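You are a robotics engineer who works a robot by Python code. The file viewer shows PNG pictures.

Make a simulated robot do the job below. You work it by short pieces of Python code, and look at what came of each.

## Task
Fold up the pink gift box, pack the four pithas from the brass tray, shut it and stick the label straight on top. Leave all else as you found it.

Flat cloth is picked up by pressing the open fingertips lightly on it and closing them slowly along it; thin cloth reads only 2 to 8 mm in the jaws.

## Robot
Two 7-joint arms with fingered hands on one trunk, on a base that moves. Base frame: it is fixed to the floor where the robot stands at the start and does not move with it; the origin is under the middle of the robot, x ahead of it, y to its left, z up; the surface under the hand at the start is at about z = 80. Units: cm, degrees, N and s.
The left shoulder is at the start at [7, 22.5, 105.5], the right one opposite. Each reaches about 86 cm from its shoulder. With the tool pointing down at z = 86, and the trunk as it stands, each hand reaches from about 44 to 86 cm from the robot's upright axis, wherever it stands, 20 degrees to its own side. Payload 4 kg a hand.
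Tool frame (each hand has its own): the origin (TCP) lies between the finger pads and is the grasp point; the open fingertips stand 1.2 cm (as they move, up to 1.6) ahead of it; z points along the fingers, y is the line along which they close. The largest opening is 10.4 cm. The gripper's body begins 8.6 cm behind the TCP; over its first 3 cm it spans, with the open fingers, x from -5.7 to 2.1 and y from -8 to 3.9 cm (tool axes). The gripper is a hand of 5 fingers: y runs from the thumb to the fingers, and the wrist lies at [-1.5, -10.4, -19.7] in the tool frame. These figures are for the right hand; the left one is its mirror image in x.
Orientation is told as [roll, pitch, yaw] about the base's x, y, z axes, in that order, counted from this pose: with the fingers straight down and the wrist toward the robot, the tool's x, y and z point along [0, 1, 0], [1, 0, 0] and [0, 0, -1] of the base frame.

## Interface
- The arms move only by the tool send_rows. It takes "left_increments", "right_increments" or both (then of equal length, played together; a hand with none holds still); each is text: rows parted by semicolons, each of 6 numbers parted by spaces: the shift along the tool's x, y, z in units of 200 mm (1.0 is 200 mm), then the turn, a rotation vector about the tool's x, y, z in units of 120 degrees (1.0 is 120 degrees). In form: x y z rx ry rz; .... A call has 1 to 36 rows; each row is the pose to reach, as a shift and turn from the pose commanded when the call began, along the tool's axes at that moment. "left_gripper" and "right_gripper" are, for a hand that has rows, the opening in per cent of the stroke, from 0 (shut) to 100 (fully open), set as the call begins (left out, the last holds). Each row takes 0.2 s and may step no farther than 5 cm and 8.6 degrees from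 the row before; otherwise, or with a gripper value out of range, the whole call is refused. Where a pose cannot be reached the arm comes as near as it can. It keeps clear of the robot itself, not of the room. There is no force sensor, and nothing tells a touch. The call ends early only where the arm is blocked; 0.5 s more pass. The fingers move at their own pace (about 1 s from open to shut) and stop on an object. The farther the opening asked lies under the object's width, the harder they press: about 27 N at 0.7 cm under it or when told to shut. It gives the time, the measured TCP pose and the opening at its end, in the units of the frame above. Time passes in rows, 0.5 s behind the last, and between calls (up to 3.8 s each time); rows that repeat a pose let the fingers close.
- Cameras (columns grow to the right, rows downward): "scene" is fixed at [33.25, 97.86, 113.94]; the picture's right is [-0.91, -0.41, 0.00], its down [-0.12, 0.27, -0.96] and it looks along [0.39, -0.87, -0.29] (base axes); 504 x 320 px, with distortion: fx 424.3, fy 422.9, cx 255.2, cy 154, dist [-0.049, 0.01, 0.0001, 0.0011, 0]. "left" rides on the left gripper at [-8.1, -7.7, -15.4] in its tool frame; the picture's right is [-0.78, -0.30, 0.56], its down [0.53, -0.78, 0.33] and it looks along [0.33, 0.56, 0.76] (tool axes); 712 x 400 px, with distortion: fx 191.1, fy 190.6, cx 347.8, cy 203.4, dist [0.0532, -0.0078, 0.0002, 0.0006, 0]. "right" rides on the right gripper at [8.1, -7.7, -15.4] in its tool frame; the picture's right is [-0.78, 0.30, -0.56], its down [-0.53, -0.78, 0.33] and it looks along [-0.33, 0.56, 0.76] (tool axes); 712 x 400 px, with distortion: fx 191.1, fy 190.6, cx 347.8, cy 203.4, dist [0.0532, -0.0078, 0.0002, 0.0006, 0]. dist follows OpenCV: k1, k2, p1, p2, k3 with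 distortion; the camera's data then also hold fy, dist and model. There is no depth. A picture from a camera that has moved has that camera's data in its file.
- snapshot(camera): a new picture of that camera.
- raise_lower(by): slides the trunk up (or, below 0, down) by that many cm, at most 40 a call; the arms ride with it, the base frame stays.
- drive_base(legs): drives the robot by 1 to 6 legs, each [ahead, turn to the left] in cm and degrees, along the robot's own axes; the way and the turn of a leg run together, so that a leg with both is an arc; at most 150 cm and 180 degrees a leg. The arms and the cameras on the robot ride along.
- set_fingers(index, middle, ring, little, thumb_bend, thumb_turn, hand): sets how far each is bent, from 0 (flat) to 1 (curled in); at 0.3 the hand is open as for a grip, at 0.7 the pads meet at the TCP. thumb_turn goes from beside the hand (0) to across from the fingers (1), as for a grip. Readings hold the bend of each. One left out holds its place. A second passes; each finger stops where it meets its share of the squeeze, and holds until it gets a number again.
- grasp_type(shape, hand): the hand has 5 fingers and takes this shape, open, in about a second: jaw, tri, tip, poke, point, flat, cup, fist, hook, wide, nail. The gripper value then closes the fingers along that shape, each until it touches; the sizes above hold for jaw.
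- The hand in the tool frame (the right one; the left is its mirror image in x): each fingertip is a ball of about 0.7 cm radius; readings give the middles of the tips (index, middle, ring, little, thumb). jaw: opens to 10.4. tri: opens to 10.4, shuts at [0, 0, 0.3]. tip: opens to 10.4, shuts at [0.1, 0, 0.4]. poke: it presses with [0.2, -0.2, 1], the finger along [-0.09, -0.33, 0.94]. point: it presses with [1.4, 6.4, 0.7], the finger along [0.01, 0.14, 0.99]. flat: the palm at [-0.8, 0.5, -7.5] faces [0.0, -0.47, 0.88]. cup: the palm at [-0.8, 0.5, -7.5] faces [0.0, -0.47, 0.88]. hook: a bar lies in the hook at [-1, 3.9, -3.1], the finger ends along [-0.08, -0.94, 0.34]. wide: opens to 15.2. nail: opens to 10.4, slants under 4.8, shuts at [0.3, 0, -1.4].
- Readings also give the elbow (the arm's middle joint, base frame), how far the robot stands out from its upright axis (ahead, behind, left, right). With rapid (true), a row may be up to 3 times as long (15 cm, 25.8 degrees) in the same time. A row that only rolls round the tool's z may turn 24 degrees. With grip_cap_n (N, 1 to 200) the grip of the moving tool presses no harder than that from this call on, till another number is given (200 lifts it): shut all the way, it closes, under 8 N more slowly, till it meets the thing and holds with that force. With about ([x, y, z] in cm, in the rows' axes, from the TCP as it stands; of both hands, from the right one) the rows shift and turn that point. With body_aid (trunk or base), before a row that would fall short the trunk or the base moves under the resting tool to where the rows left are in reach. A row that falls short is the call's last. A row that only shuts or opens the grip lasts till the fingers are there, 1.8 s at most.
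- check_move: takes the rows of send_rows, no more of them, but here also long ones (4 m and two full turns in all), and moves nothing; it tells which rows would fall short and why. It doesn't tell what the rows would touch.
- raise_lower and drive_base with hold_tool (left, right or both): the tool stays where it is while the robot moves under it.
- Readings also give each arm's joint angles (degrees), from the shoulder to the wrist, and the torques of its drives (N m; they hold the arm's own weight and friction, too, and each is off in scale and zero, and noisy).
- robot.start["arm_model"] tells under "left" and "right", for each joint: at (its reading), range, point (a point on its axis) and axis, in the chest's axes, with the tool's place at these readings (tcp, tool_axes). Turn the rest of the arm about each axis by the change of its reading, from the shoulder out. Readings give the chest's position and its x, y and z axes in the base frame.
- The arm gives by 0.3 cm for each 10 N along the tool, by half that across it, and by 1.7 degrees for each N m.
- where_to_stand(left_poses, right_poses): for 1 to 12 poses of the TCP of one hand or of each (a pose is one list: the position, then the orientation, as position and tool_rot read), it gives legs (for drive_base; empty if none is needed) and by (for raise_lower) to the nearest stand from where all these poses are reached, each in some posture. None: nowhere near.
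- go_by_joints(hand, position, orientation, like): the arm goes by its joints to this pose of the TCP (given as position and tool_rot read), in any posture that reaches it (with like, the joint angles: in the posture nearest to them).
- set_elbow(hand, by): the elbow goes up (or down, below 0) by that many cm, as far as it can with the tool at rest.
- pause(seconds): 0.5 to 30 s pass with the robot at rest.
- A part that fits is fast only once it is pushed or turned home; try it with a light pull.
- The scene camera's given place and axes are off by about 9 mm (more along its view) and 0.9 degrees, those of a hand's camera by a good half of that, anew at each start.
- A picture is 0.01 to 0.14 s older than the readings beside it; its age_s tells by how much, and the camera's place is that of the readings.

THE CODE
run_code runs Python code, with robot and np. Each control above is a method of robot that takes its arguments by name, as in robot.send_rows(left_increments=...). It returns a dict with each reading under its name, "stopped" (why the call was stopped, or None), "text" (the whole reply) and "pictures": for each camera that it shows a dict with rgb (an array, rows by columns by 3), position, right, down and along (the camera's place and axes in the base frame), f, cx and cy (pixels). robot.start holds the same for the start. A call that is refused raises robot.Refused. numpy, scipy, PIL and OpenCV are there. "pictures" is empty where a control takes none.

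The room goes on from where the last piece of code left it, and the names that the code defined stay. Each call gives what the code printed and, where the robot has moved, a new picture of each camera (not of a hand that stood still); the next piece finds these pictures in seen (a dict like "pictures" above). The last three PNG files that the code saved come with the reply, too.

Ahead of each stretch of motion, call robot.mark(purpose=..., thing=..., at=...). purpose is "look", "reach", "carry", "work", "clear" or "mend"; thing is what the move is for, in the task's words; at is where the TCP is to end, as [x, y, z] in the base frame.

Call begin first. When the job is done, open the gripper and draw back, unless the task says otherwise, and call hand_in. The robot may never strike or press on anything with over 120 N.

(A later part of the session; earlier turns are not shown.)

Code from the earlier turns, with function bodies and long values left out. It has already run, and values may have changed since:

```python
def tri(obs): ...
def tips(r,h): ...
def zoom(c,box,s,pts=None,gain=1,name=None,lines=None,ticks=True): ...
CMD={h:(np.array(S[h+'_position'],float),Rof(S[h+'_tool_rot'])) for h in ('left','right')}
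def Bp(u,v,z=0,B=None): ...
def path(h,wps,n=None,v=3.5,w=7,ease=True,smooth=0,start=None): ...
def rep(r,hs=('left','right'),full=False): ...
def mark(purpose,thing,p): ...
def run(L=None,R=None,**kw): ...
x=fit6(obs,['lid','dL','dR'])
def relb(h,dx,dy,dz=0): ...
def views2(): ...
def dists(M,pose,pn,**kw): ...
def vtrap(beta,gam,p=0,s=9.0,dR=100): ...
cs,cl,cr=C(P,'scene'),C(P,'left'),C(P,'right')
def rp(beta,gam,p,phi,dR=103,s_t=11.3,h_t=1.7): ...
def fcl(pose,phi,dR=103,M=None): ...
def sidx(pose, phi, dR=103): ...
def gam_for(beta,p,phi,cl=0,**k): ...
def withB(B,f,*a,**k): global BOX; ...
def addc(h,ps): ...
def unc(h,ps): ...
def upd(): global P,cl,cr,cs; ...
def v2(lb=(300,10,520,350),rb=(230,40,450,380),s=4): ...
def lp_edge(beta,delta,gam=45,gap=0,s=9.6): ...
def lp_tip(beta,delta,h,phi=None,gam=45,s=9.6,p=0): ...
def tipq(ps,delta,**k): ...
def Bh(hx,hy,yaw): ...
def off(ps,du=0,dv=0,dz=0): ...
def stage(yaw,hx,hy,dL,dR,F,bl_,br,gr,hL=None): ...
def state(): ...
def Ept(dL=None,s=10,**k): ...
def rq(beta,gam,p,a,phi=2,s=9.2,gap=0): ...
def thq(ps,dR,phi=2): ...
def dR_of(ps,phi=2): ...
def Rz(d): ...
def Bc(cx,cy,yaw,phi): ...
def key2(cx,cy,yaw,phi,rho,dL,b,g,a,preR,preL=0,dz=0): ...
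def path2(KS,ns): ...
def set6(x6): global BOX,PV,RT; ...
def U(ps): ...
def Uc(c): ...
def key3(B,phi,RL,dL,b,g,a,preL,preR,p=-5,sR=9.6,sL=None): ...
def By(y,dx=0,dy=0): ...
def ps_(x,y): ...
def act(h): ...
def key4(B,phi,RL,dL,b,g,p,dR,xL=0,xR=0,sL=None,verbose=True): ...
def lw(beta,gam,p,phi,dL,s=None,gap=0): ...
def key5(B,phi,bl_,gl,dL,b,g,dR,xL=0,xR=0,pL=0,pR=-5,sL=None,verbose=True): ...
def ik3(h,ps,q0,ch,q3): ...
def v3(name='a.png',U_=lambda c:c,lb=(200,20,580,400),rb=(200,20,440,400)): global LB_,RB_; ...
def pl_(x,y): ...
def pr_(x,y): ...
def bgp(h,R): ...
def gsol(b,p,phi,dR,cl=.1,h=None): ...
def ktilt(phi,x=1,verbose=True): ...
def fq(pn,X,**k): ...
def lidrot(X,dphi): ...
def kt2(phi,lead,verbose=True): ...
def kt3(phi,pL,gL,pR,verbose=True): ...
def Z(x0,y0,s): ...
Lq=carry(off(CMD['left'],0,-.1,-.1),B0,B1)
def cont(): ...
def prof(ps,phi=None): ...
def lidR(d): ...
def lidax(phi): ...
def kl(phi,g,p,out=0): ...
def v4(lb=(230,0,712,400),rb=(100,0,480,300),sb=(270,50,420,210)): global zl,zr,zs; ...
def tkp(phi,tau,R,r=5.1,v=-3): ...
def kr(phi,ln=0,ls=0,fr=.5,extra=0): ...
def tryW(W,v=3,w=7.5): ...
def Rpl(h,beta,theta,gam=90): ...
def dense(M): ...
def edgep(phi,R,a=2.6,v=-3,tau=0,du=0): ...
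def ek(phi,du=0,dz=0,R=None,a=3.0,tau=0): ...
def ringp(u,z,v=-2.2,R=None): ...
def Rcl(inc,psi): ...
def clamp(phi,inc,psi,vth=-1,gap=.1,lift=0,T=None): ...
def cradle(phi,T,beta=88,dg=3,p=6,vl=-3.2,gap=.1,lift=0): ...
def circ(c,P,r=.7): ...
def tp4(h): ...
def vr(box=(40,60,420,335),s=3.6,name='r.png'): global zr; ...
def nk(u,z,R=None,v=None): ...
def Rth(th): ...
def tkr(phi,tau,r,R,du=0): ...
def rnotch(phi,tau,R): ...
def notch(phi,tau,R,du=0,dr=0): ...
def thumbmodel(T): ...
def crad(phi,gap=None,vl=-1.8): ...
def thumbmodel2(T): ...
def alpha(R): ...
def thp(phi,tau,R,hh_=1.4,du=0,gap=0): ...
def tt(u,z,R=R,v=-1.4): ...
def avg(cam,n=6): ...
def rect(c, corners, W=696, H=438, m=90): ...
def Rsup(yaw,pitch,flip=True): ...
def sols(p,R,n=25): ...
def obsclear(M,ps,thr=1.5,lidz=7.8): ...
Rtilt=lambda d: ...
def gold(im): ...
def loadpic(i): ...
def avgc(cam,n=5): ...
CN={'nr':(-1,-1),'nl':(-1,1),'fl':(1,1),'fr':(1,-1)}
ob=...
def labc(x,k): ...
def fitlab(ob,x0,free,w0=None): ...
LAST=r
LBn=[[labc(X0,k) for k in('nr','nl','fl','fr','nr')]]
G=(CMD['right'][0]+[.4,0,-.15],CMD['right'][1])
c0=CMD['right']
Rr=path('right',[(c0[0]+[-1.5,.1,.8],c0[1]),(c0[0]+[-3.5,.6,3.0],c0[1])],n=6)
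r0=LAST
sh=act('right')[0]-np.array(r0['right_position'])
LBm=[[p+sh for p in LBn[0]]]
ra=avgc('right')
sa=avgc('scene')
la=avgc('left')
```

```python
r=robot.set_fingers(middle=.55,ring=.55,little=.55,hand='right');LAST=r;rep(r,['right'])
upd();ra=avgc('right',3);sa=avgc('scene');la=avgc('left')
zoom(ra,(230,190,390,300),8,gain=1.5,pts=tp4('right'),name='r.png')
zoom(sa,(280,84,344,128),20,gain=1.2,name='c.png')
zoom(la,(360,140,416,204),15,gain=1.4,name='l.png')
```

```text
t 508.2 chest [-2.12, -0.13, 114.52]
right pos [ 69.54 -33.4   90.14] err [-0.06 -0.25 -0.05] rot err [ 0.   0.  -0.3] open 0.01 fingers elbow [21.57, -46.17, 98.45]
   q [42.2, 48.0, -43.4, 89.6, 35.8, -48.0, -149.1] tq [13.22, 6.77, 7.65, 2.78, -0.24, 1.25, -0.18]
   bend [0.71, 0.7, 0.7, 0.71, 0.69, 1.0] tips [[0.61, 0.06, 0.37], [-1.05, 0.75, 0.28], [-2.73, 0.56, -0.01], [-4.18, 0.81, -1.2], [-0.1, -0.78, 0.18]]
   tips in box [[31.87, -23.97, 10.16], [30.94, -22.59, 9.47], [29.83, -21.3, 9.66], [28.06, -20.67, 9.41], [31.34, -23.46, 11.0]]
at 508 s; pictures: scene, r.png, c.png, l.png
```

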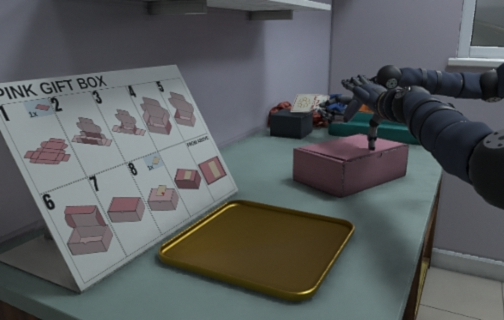

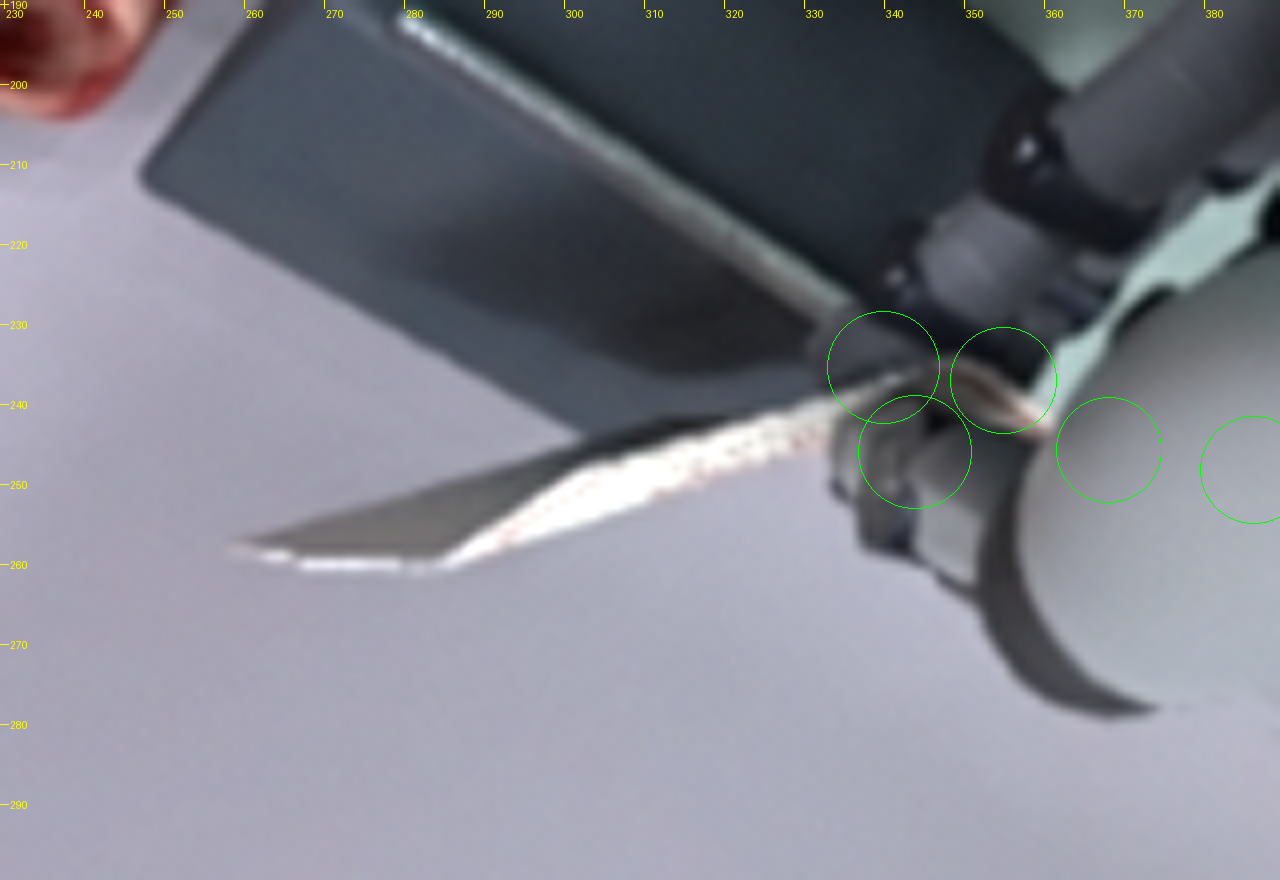

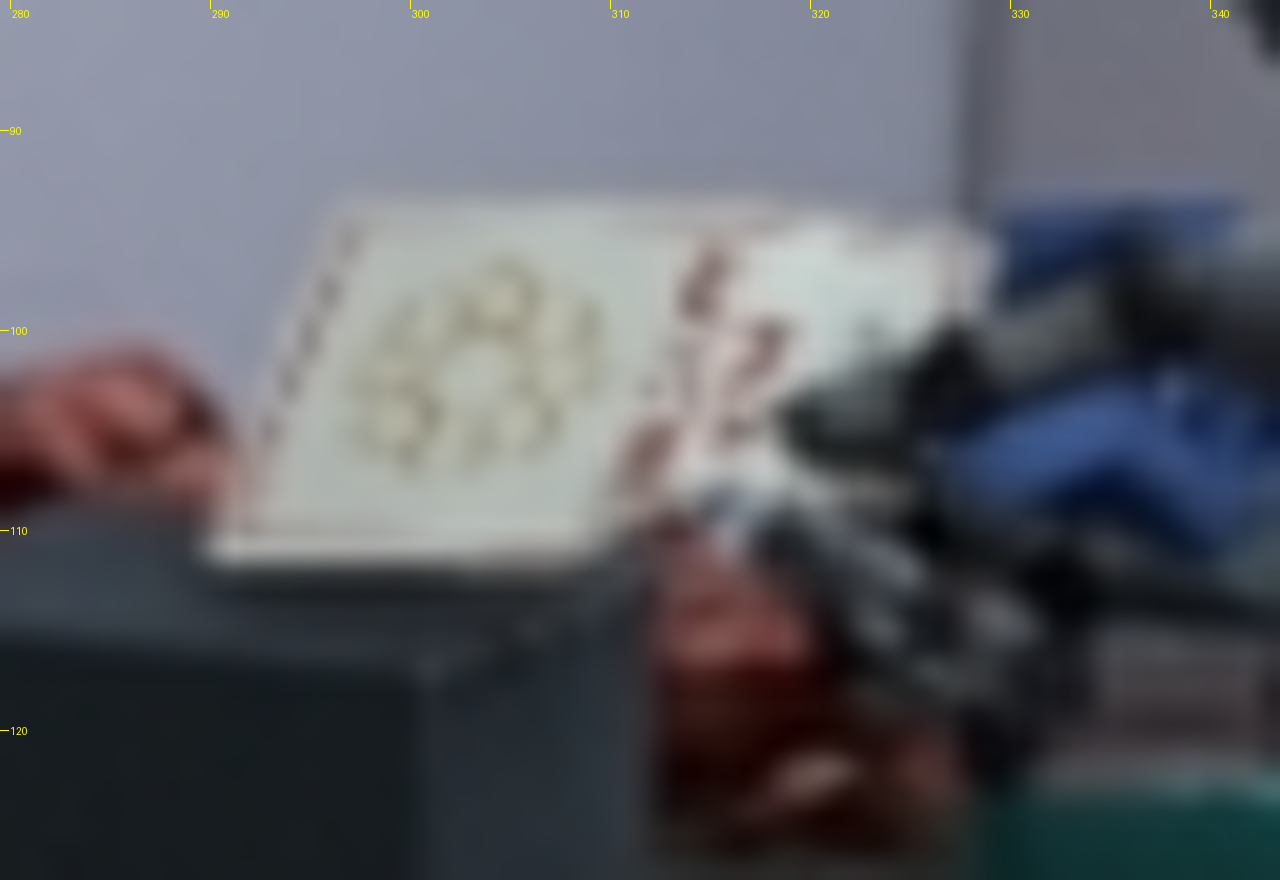

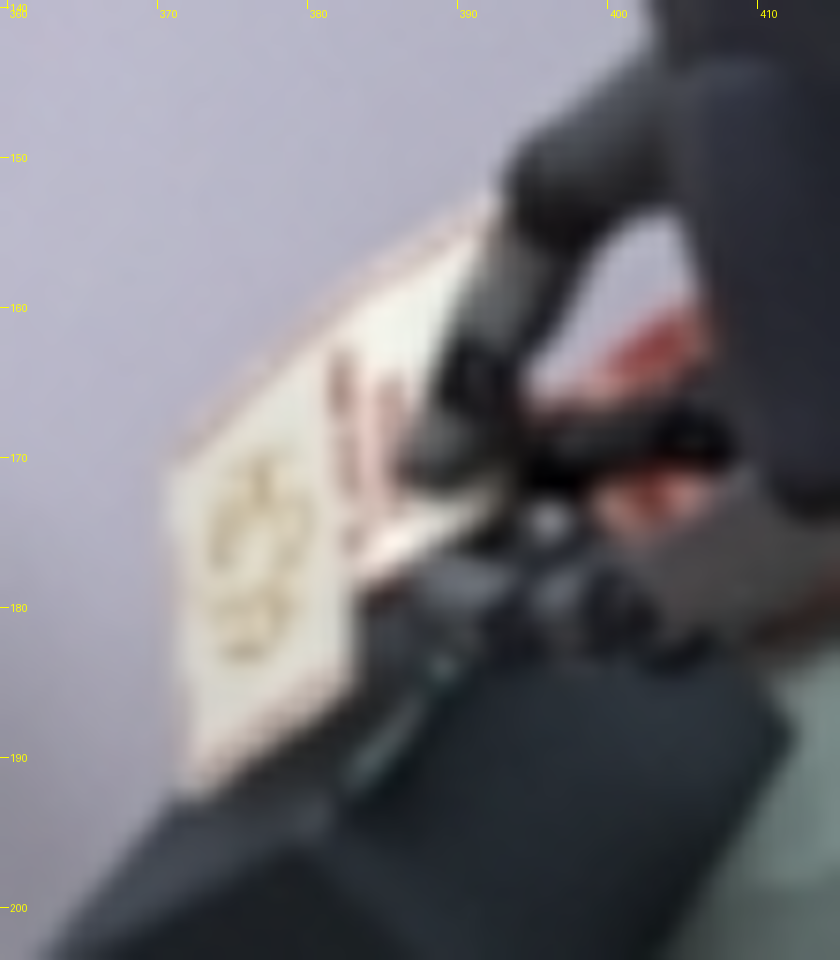

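```python
import inspect
upd()
from PIL import Image
Image.fromarray(cs['rgb']).resize((1008,640),Image.LANCZOS).save('s.png')
Image.fromarray(cl['rgb']).resize((1424,800),Image.LANCZOS).save('l.png')
Image.fromarray(cr['rgb']).resize((1424,800),Image.LANCZOS).save('r.png')
```

```text
at 508 s; pictures: s.png, l.png, r.png
```

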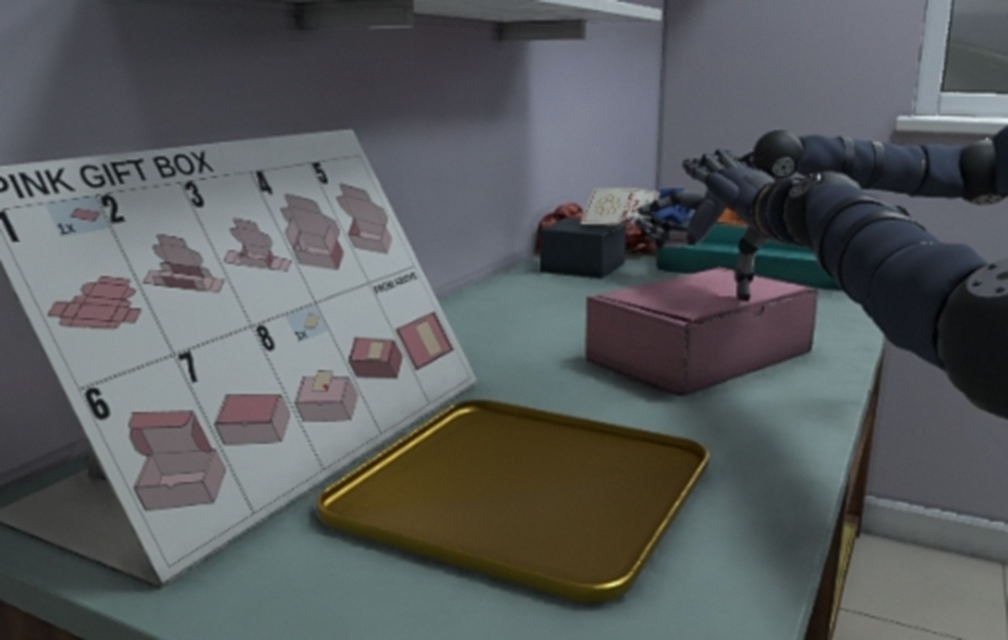

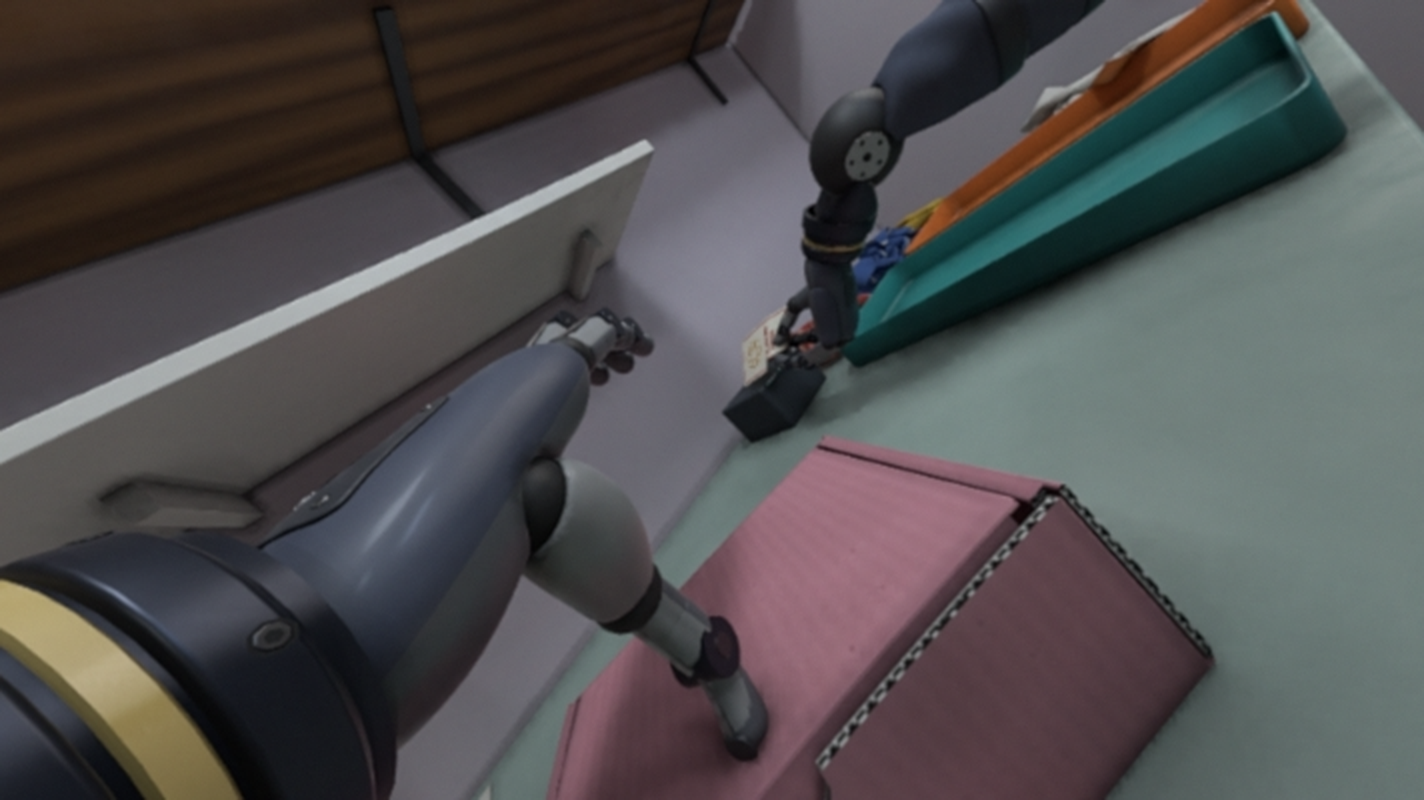

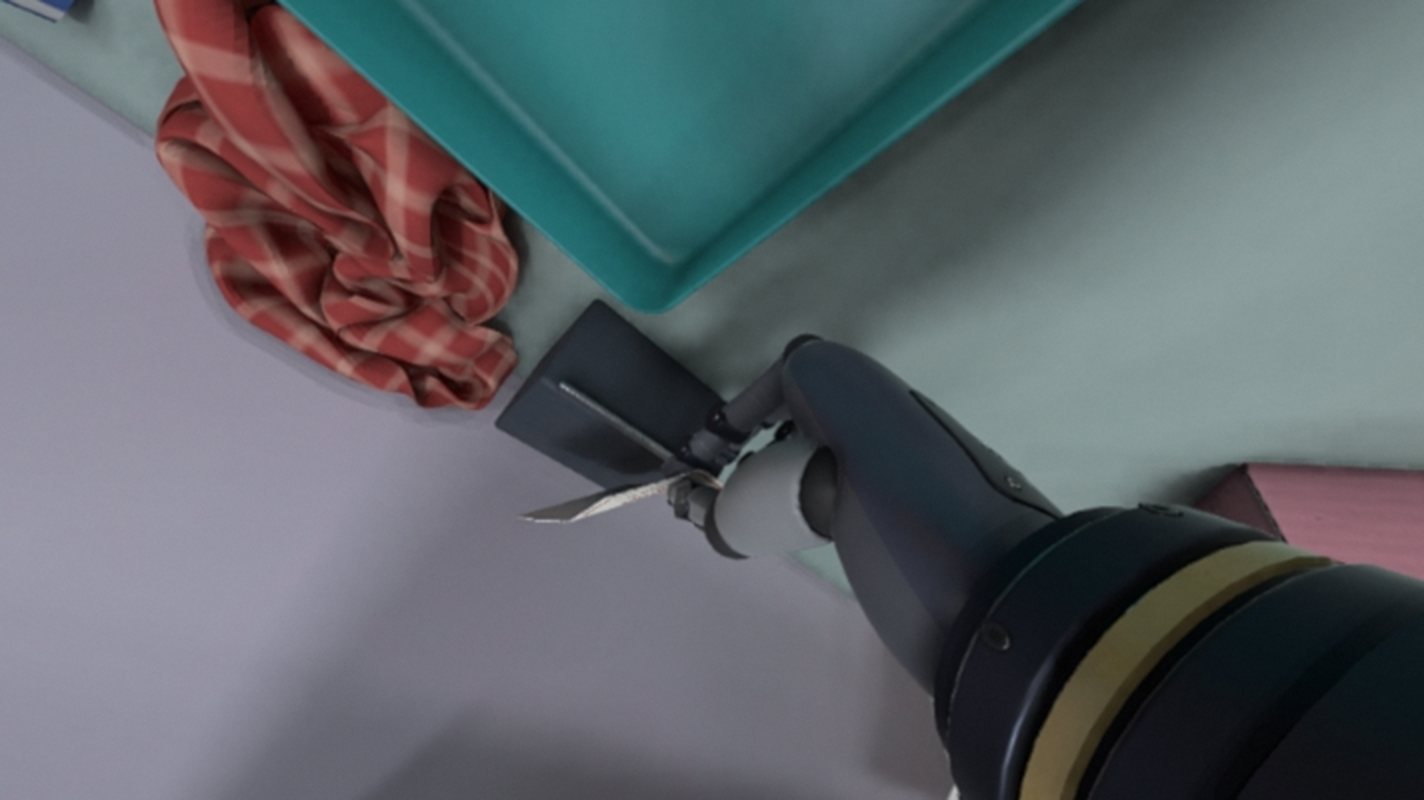

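```python
sa=avgc('scene',8);la=avgc('left',8);ra=avgc('right',8)
zoom(sa,(280,84,350,130),20,name='a.png',gain=1.3)
zoom(la,(360,140,440,200),15,name='b.png',gain=1.3)
zoom(ra,(250,190,400,290),9,name='c.png',gain=1.5)
print(CN)
```

```text
{'nr': (-1, -1), 'nl': (-1, 1), 'fl': (1, 1), 'fr': (1, -1)}
at 508 s; pictures: a.png, b.png, c.png
```

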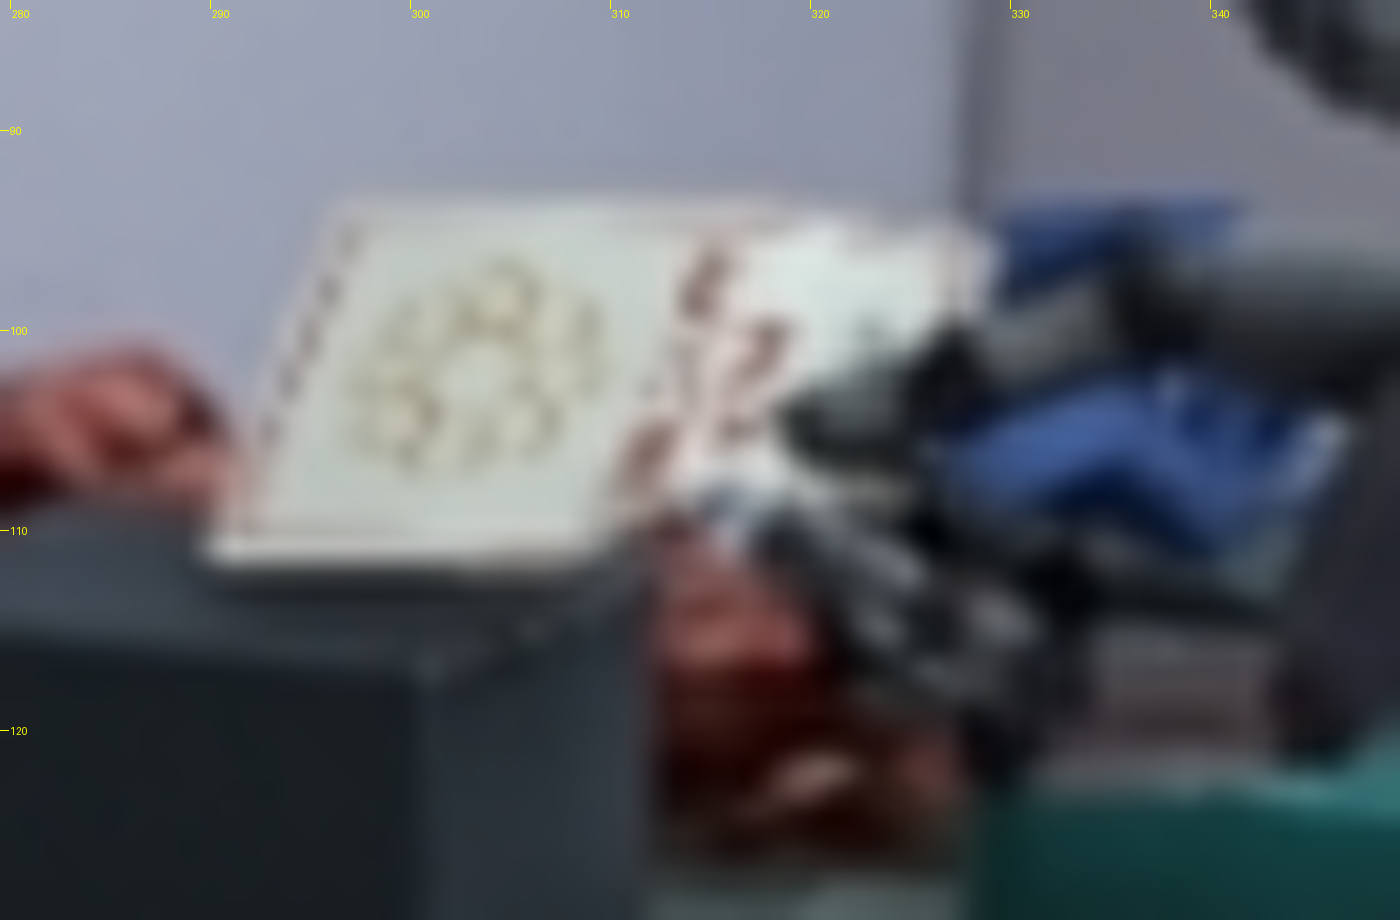

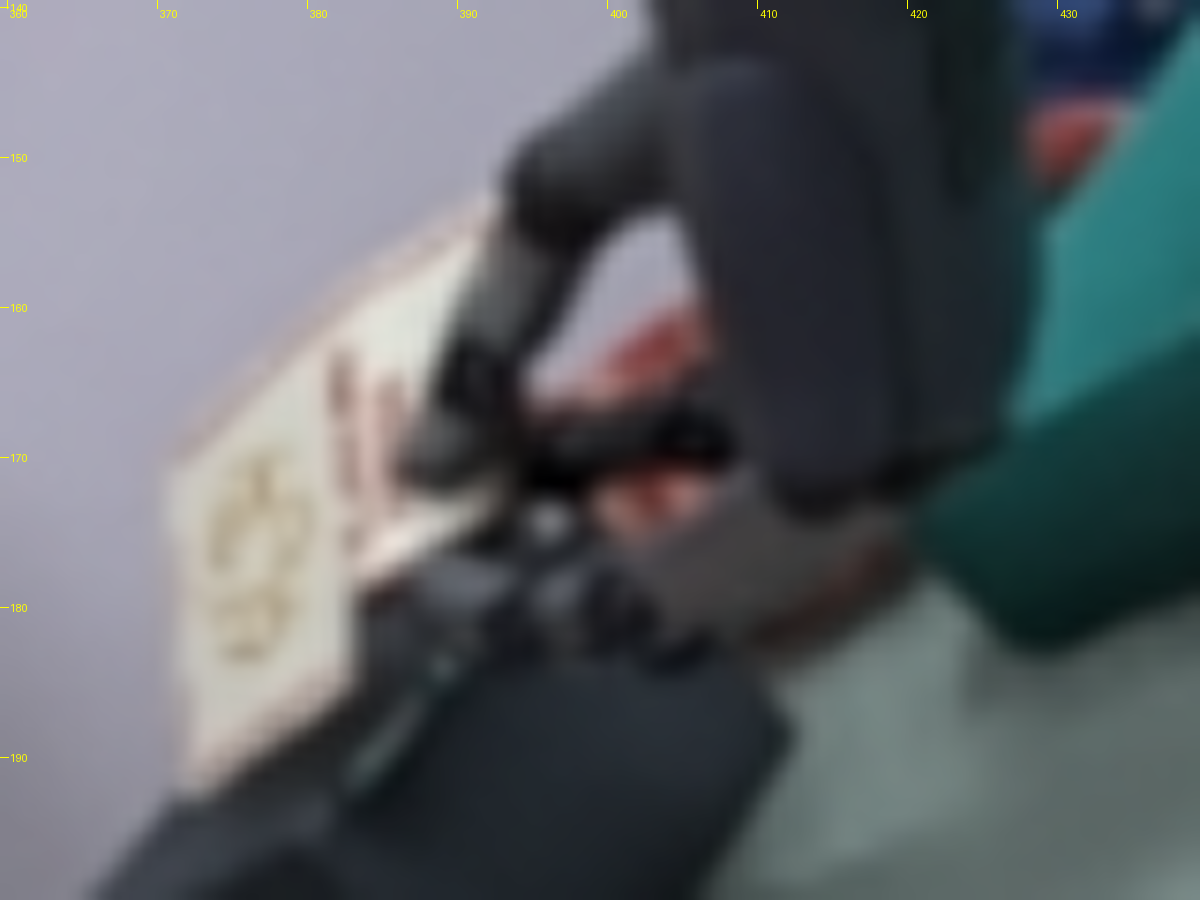

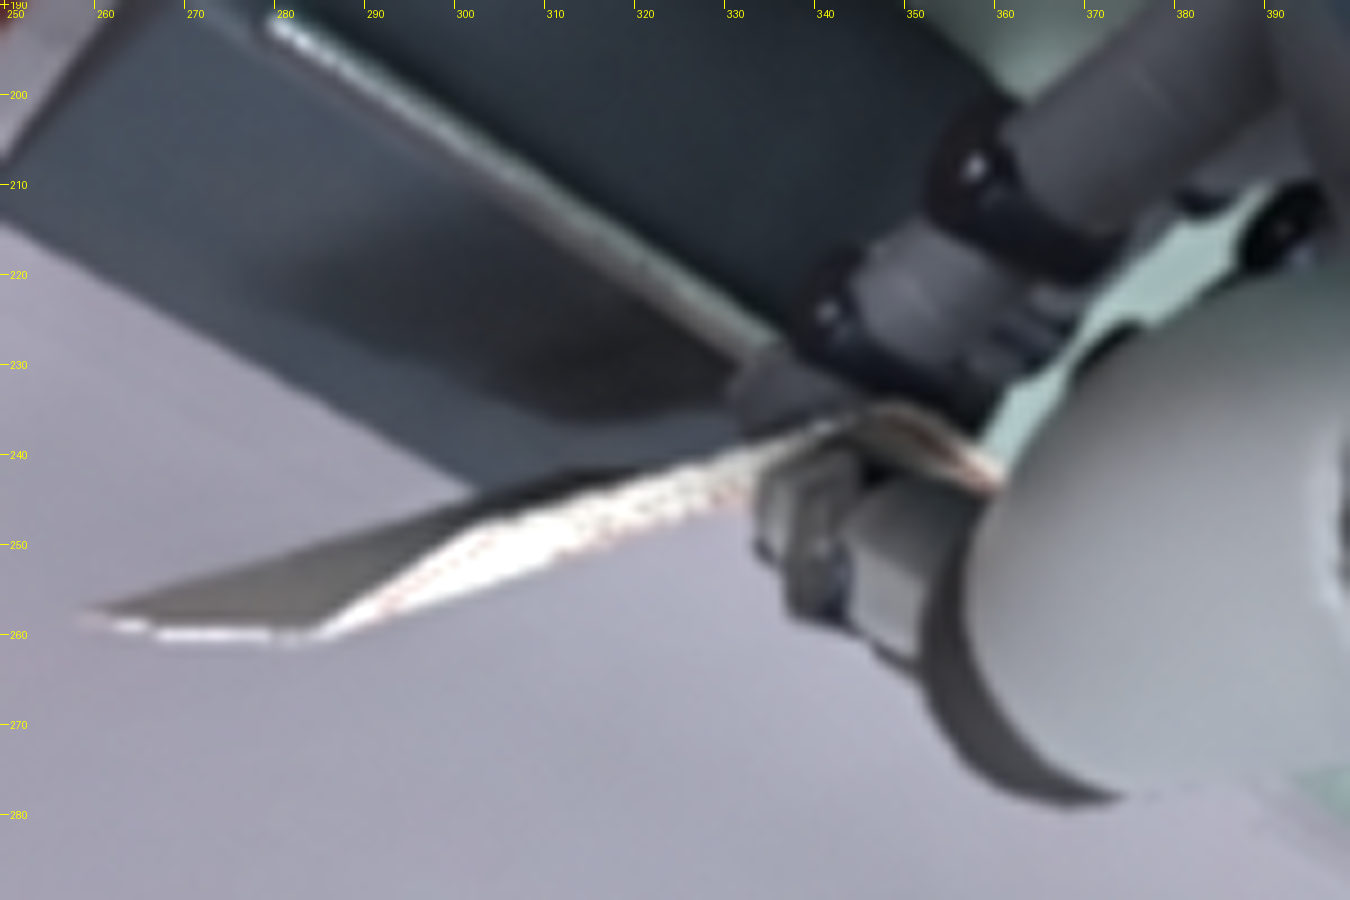

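```python
r=robot.snapshot(camera='right');print({k:v for k,v in r.items() if k in('right_bend','right_fingertips','time_s')})
mark('work','label',CMD['right'][0])
r=robot.set_fingers(middle=.56,ring=.54,little=.52,hand='right');LAST=r
print(r['stopped'],r['time_s'],r['right_bend'],r['right_fingertips'],r['right_opening'])
print(r['text'][:600])
upd()
sa=avgc('scene',8);la=avgc('left',8);ra=avgc('right',8)
zoom(sa,(280,84,350,130),20,name='a.png',gain=1.3)
zoom(la,(360,140,440,200),15,name='b.png',gain=1.3)
zoom(ra,(250,190,400,290),9,name='c.png',gain=1.5)
```

```text
{}
None 509.2 [0.71, 0.63, 0.65, 0.6, 0.68, 1.0] [[0.61, 0.06, 0.37], [-1.14, 1.75, 0.24], [-2.62, 1.39, -0.01], [-4.42, 2.05, -1.09], [-0.1, -0.78, 0.18]] 0.01
time_s: 509.2
left_position: [51.08, -2.09, 93.47]
left_tool_rot: [9.5, -44.3, -59.0]
left_opening: 15.2
left_shape: wide
left_bend: [0.14, 0.16, 0.13, 0.0, 0.0, 1.0]
left_fingertips: [[-0.56, 8.31, -1.55], [1.07, 8.33, -1.33], [2.67, 8.4, -1.62], [4.52, 7.67, -3.65], [0.0, -8.36, -1.62]]
left_joint angles: [49.0, 41.5, -68.2, 115.8, 12.2, -20.9, 41.4]
left_joint torques: [7.78, 3.58, 1.85, 1.51, 0.08, -0.46, 0.14]
left_elbow: [25.39, 42.87, 98.08]
right_position: [69.53, -33.41, 90.15]
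right_tool_rot: [-74.7, 89.9, 110.1]
right_opening: 0.01
right_shape: fingers
right_bend: [0.71, 0.63, 0.65,
at 509 s; pictures: scene, a.png, b.png, c.png
```

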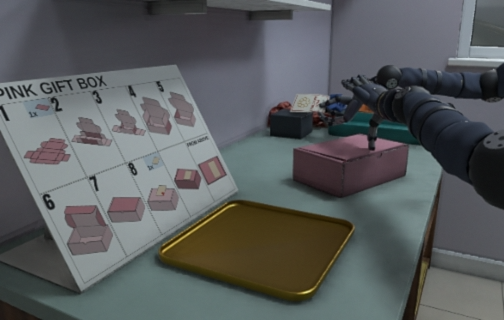

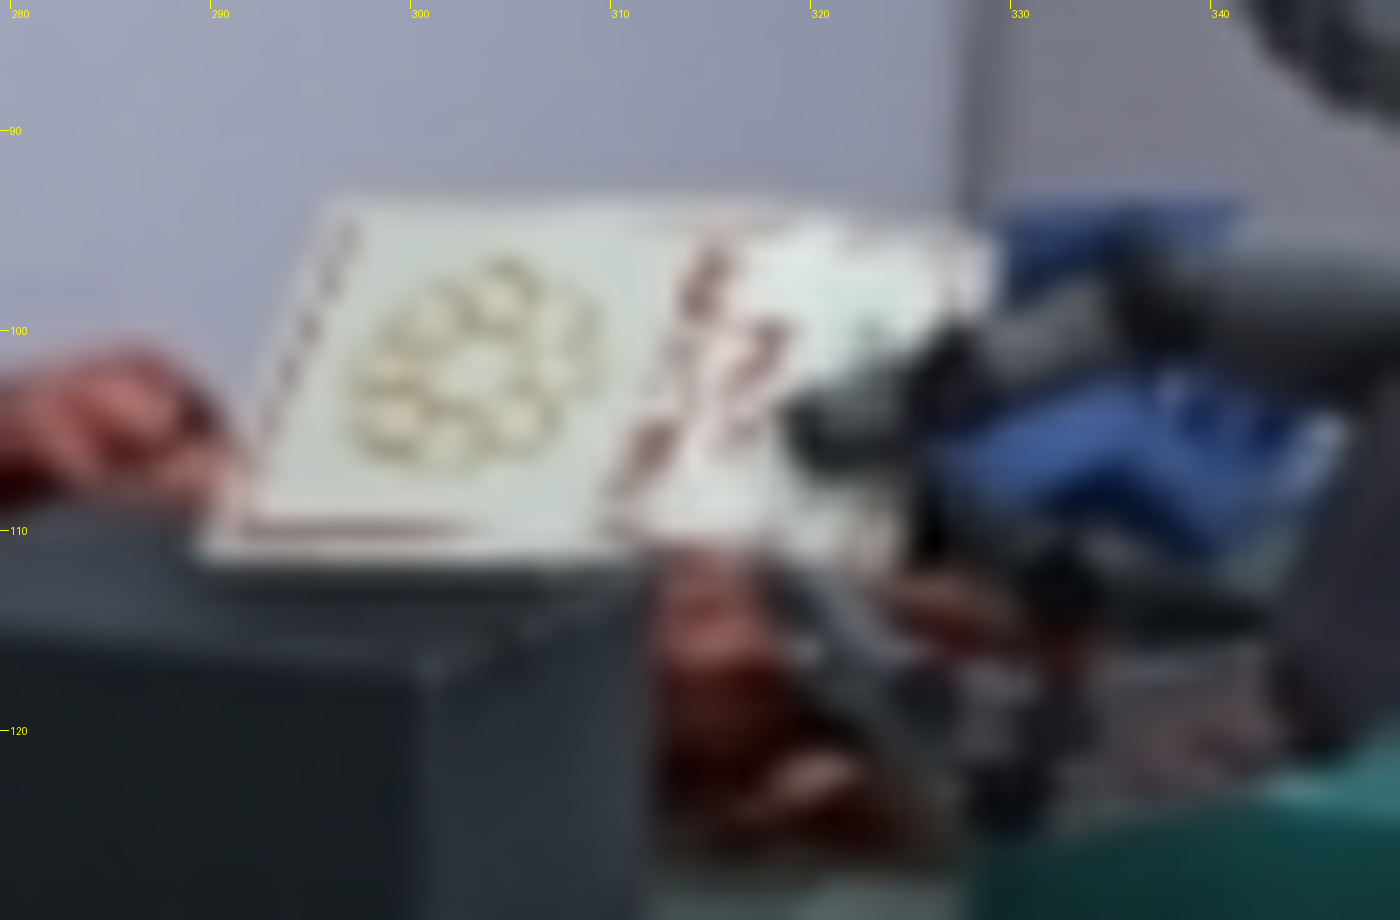

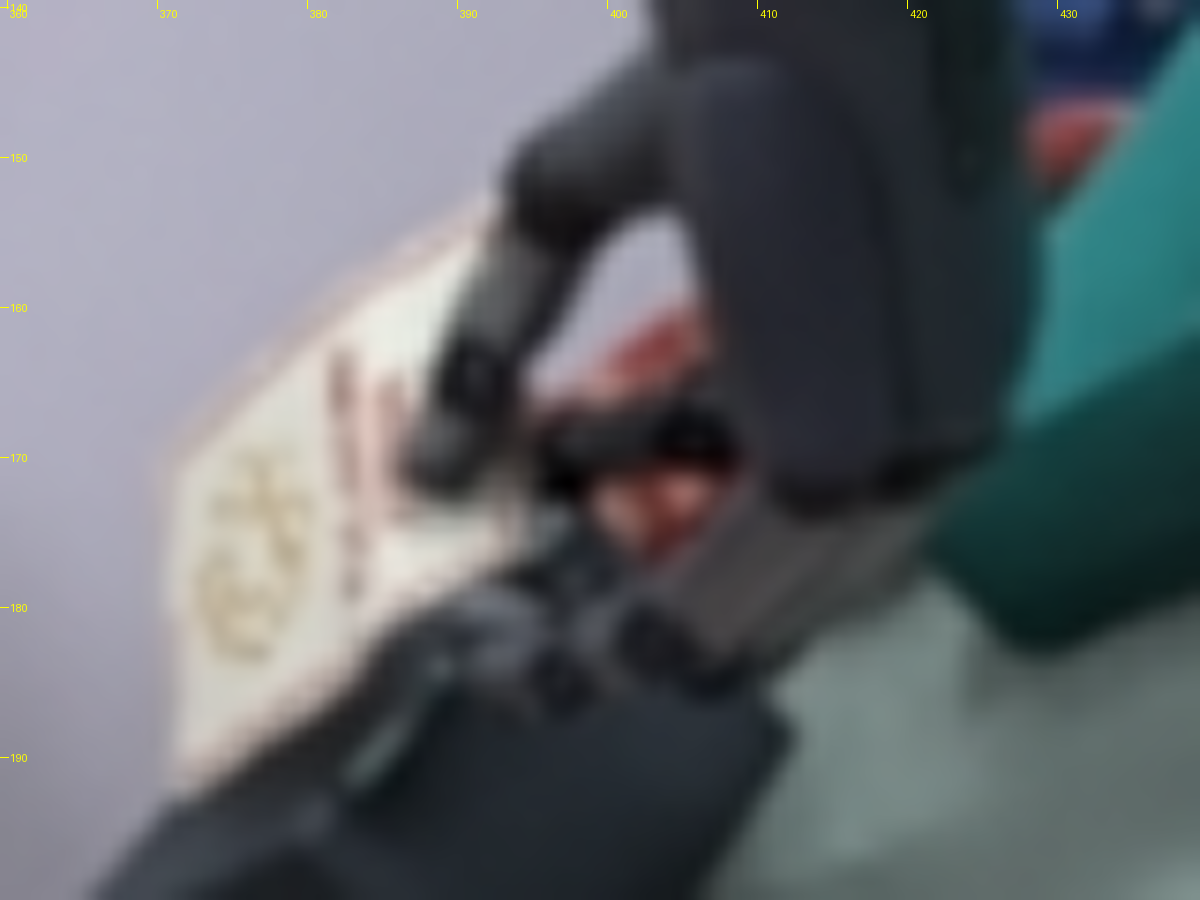

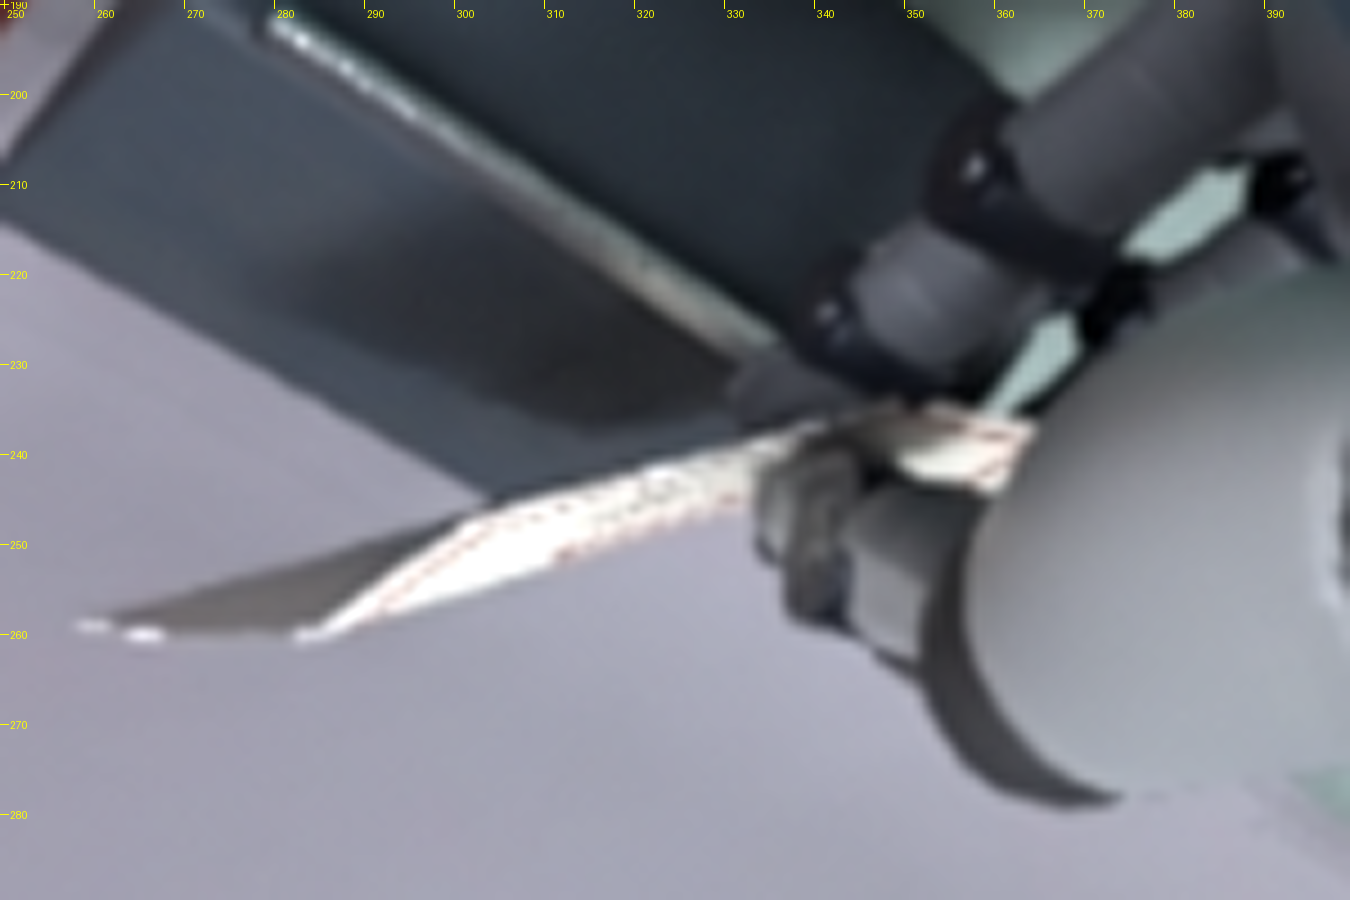

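```python
Zs,Zl,Zr=Z(280,84,20),Z(360,140,15),Z(250,190,9)
S={'fl':Zs(195,563),'fr':Zs(332,200),'nr':Zs(1005,228),'nl':Zs(905,578)}
Lc={'fl':Zl(182,795),'fr':Zl(163,462),'nr':Zl(500,185),'nl':Zl(540,555)}
Rc={'fr':Zr(70,622),'nr':Zr(325,637)}
pr,Rr=act('right')
for k in('fr','nr'):
    X,e=tri([(sa,S[k]),(la,Lc[k]),(ra,Rc[k])]);print(k,X,Rr.T@(X-pr),e)
for nm,p in(('a',Zr(1035,428)),('b',Zr(1000,492))):
    X,e=tri([(sa,S['nl']),(la,Lc['nl']),(ra,p)]);print('nl',nm,X,Rr.T@(X-pr),e)
ob=[(sa,k,S[k],1) for k in S]+[(la,k,Lc[k],1) for k in Lc]+[(ra,k,Rc[k],.7) for k in Rc]
x=fitlab(ob,[75,-34.5,91,-38,0,5,11.7,7.85],[0,1,2,3,4,5])
for k in CN: print(k,labc(x,k),Rr.T@(labc(x,k)-pr))
Lq=[[labc(x,k) for k in('nr','nl','fl','fr','nr')]]
zoom(ra,(250,190,400,290),9,name='c.png',gain=1.5,lines=Lq)
zoom(sa,(280,84,350,130),15,name='a.png',gain=1.3,lines=Lq)
zoom(la,(360,140,440,200),12,name='b.png',gain=1.3,lines=Lq)
```

```text
Traceback (most recent call last):
  File "code391", line 7, in <module>
    X,e=tri([(sa,S[k]),(la,Lc[k]),(ra,Rc[k])]);print(k,X,Rr.T@(X-pr),e)
        ~~~^^^^^^^^^^^^^^^^^^^^^^^^^^^^^^^^^^^
  File "code2", line 30, in tri
    d=ray(c,uv);M=np.eye(3)-np.outer(d,d);A+=M;b+=M@c['position']
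  File "code2", line 21, in ray
    d=np.c_[p,np.ones(len(p))]@Rc(c)
                               ~~^^^
TypeError: 'dict' object is not callable
at 509 s; pictures: none, as the robot has not moved
```

```python
kR=Rc
def Rc(c): return np.array([c['right'],c['down'],c['along']],float)
kS,kL=S,Lc
pr,Rr=act('right')
for k in('fr','nr'):
    X,e=tri([(sa,kS[k]),(la,kL[k]),(ra,kR[k])]);print(k,X,Rr.T@(X-pr),e)
for nm,p in(('a',Zr(1035,428)),('b',Zr(1000,492))):
    X,e=tri([(sa,kS['nl']),(la,kL['nl']),(ra,p)]);print('nl',nm,X,Rr.T@(X-pr),e)
ob=[(sa,k,kS[k],1) for k in kS]+[(la,k,kL[k],1) for k in kL]+[(ra,k,kR[k],.7) for k in kR]
x=fitlab(ob,[75,-34.5,91,-38,0,5,11.7,7.85],[0,1,2,3,4,5])
for k in CN: print(k,labc(x,k),Rr.T@(labc(x,k)-pr))
Lq=[[labc(x,k) for k in('nr','nl','fl','fr','nr')]]
zoom(ra,(250,190,400,290),9,name='c.png',gain=1.5,lines=Lq)
zoom(sa,(280,84,350,130),15,name='a.png',gain=1.3,lines=Lq)
zoom(la,(360,140,440,200),12,name='b.png',gain=1.3,lines=Lq)
```

```text
fr [ 79.88 -37.74  93.33] [ 5.17 -3.19  9.95] [array([-0.4, -0.8]), array([ 0.3, -0.3]), array([ 1.9, -1.7])]
nr [ 68.75 -38.01  93.8 ] [ 4.51 -3.66 -1.16] [array([-1.3, -1.6]), array([-0.1, -1.9]), array([  8.8, -10.5])]
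nl a [ 68.4  -31.85  88.86] [-1.65  1.29 -0.99] [array([-1.2, -1. ]), array([-0. , -0.9]), array([ 3.6, -4. ])]
nl b [ 68.52 -31.83  89.11] [-1.66  1.04 -0.88] [array([-1.6, -1.8]), array([-1. , -1.3]), array([ 6.3, -8.7])]
label [ 74.33 -34.96  91.22 -42.96   4.43   0.5   11.7    7.85] res [0.8 2.2 3.5 1.6 1.  0.7 3.5 2.2 0.5 5.5]
nr [ 68.73 -37.89  94.33] [ 4.39 -4.19 -1.17]
nl [ 68.27 -32.14  89.  ] [-1.36  1.15 -1.15]
fl [ 79.94 -32.04  88.1 ] [-0.49  2.05 10.48]
fr [ 80.4  -37.78  93.43] [ 5.26 -3.29 10.46]
at 509 s; pictures: c.png, a.png, b.png
```

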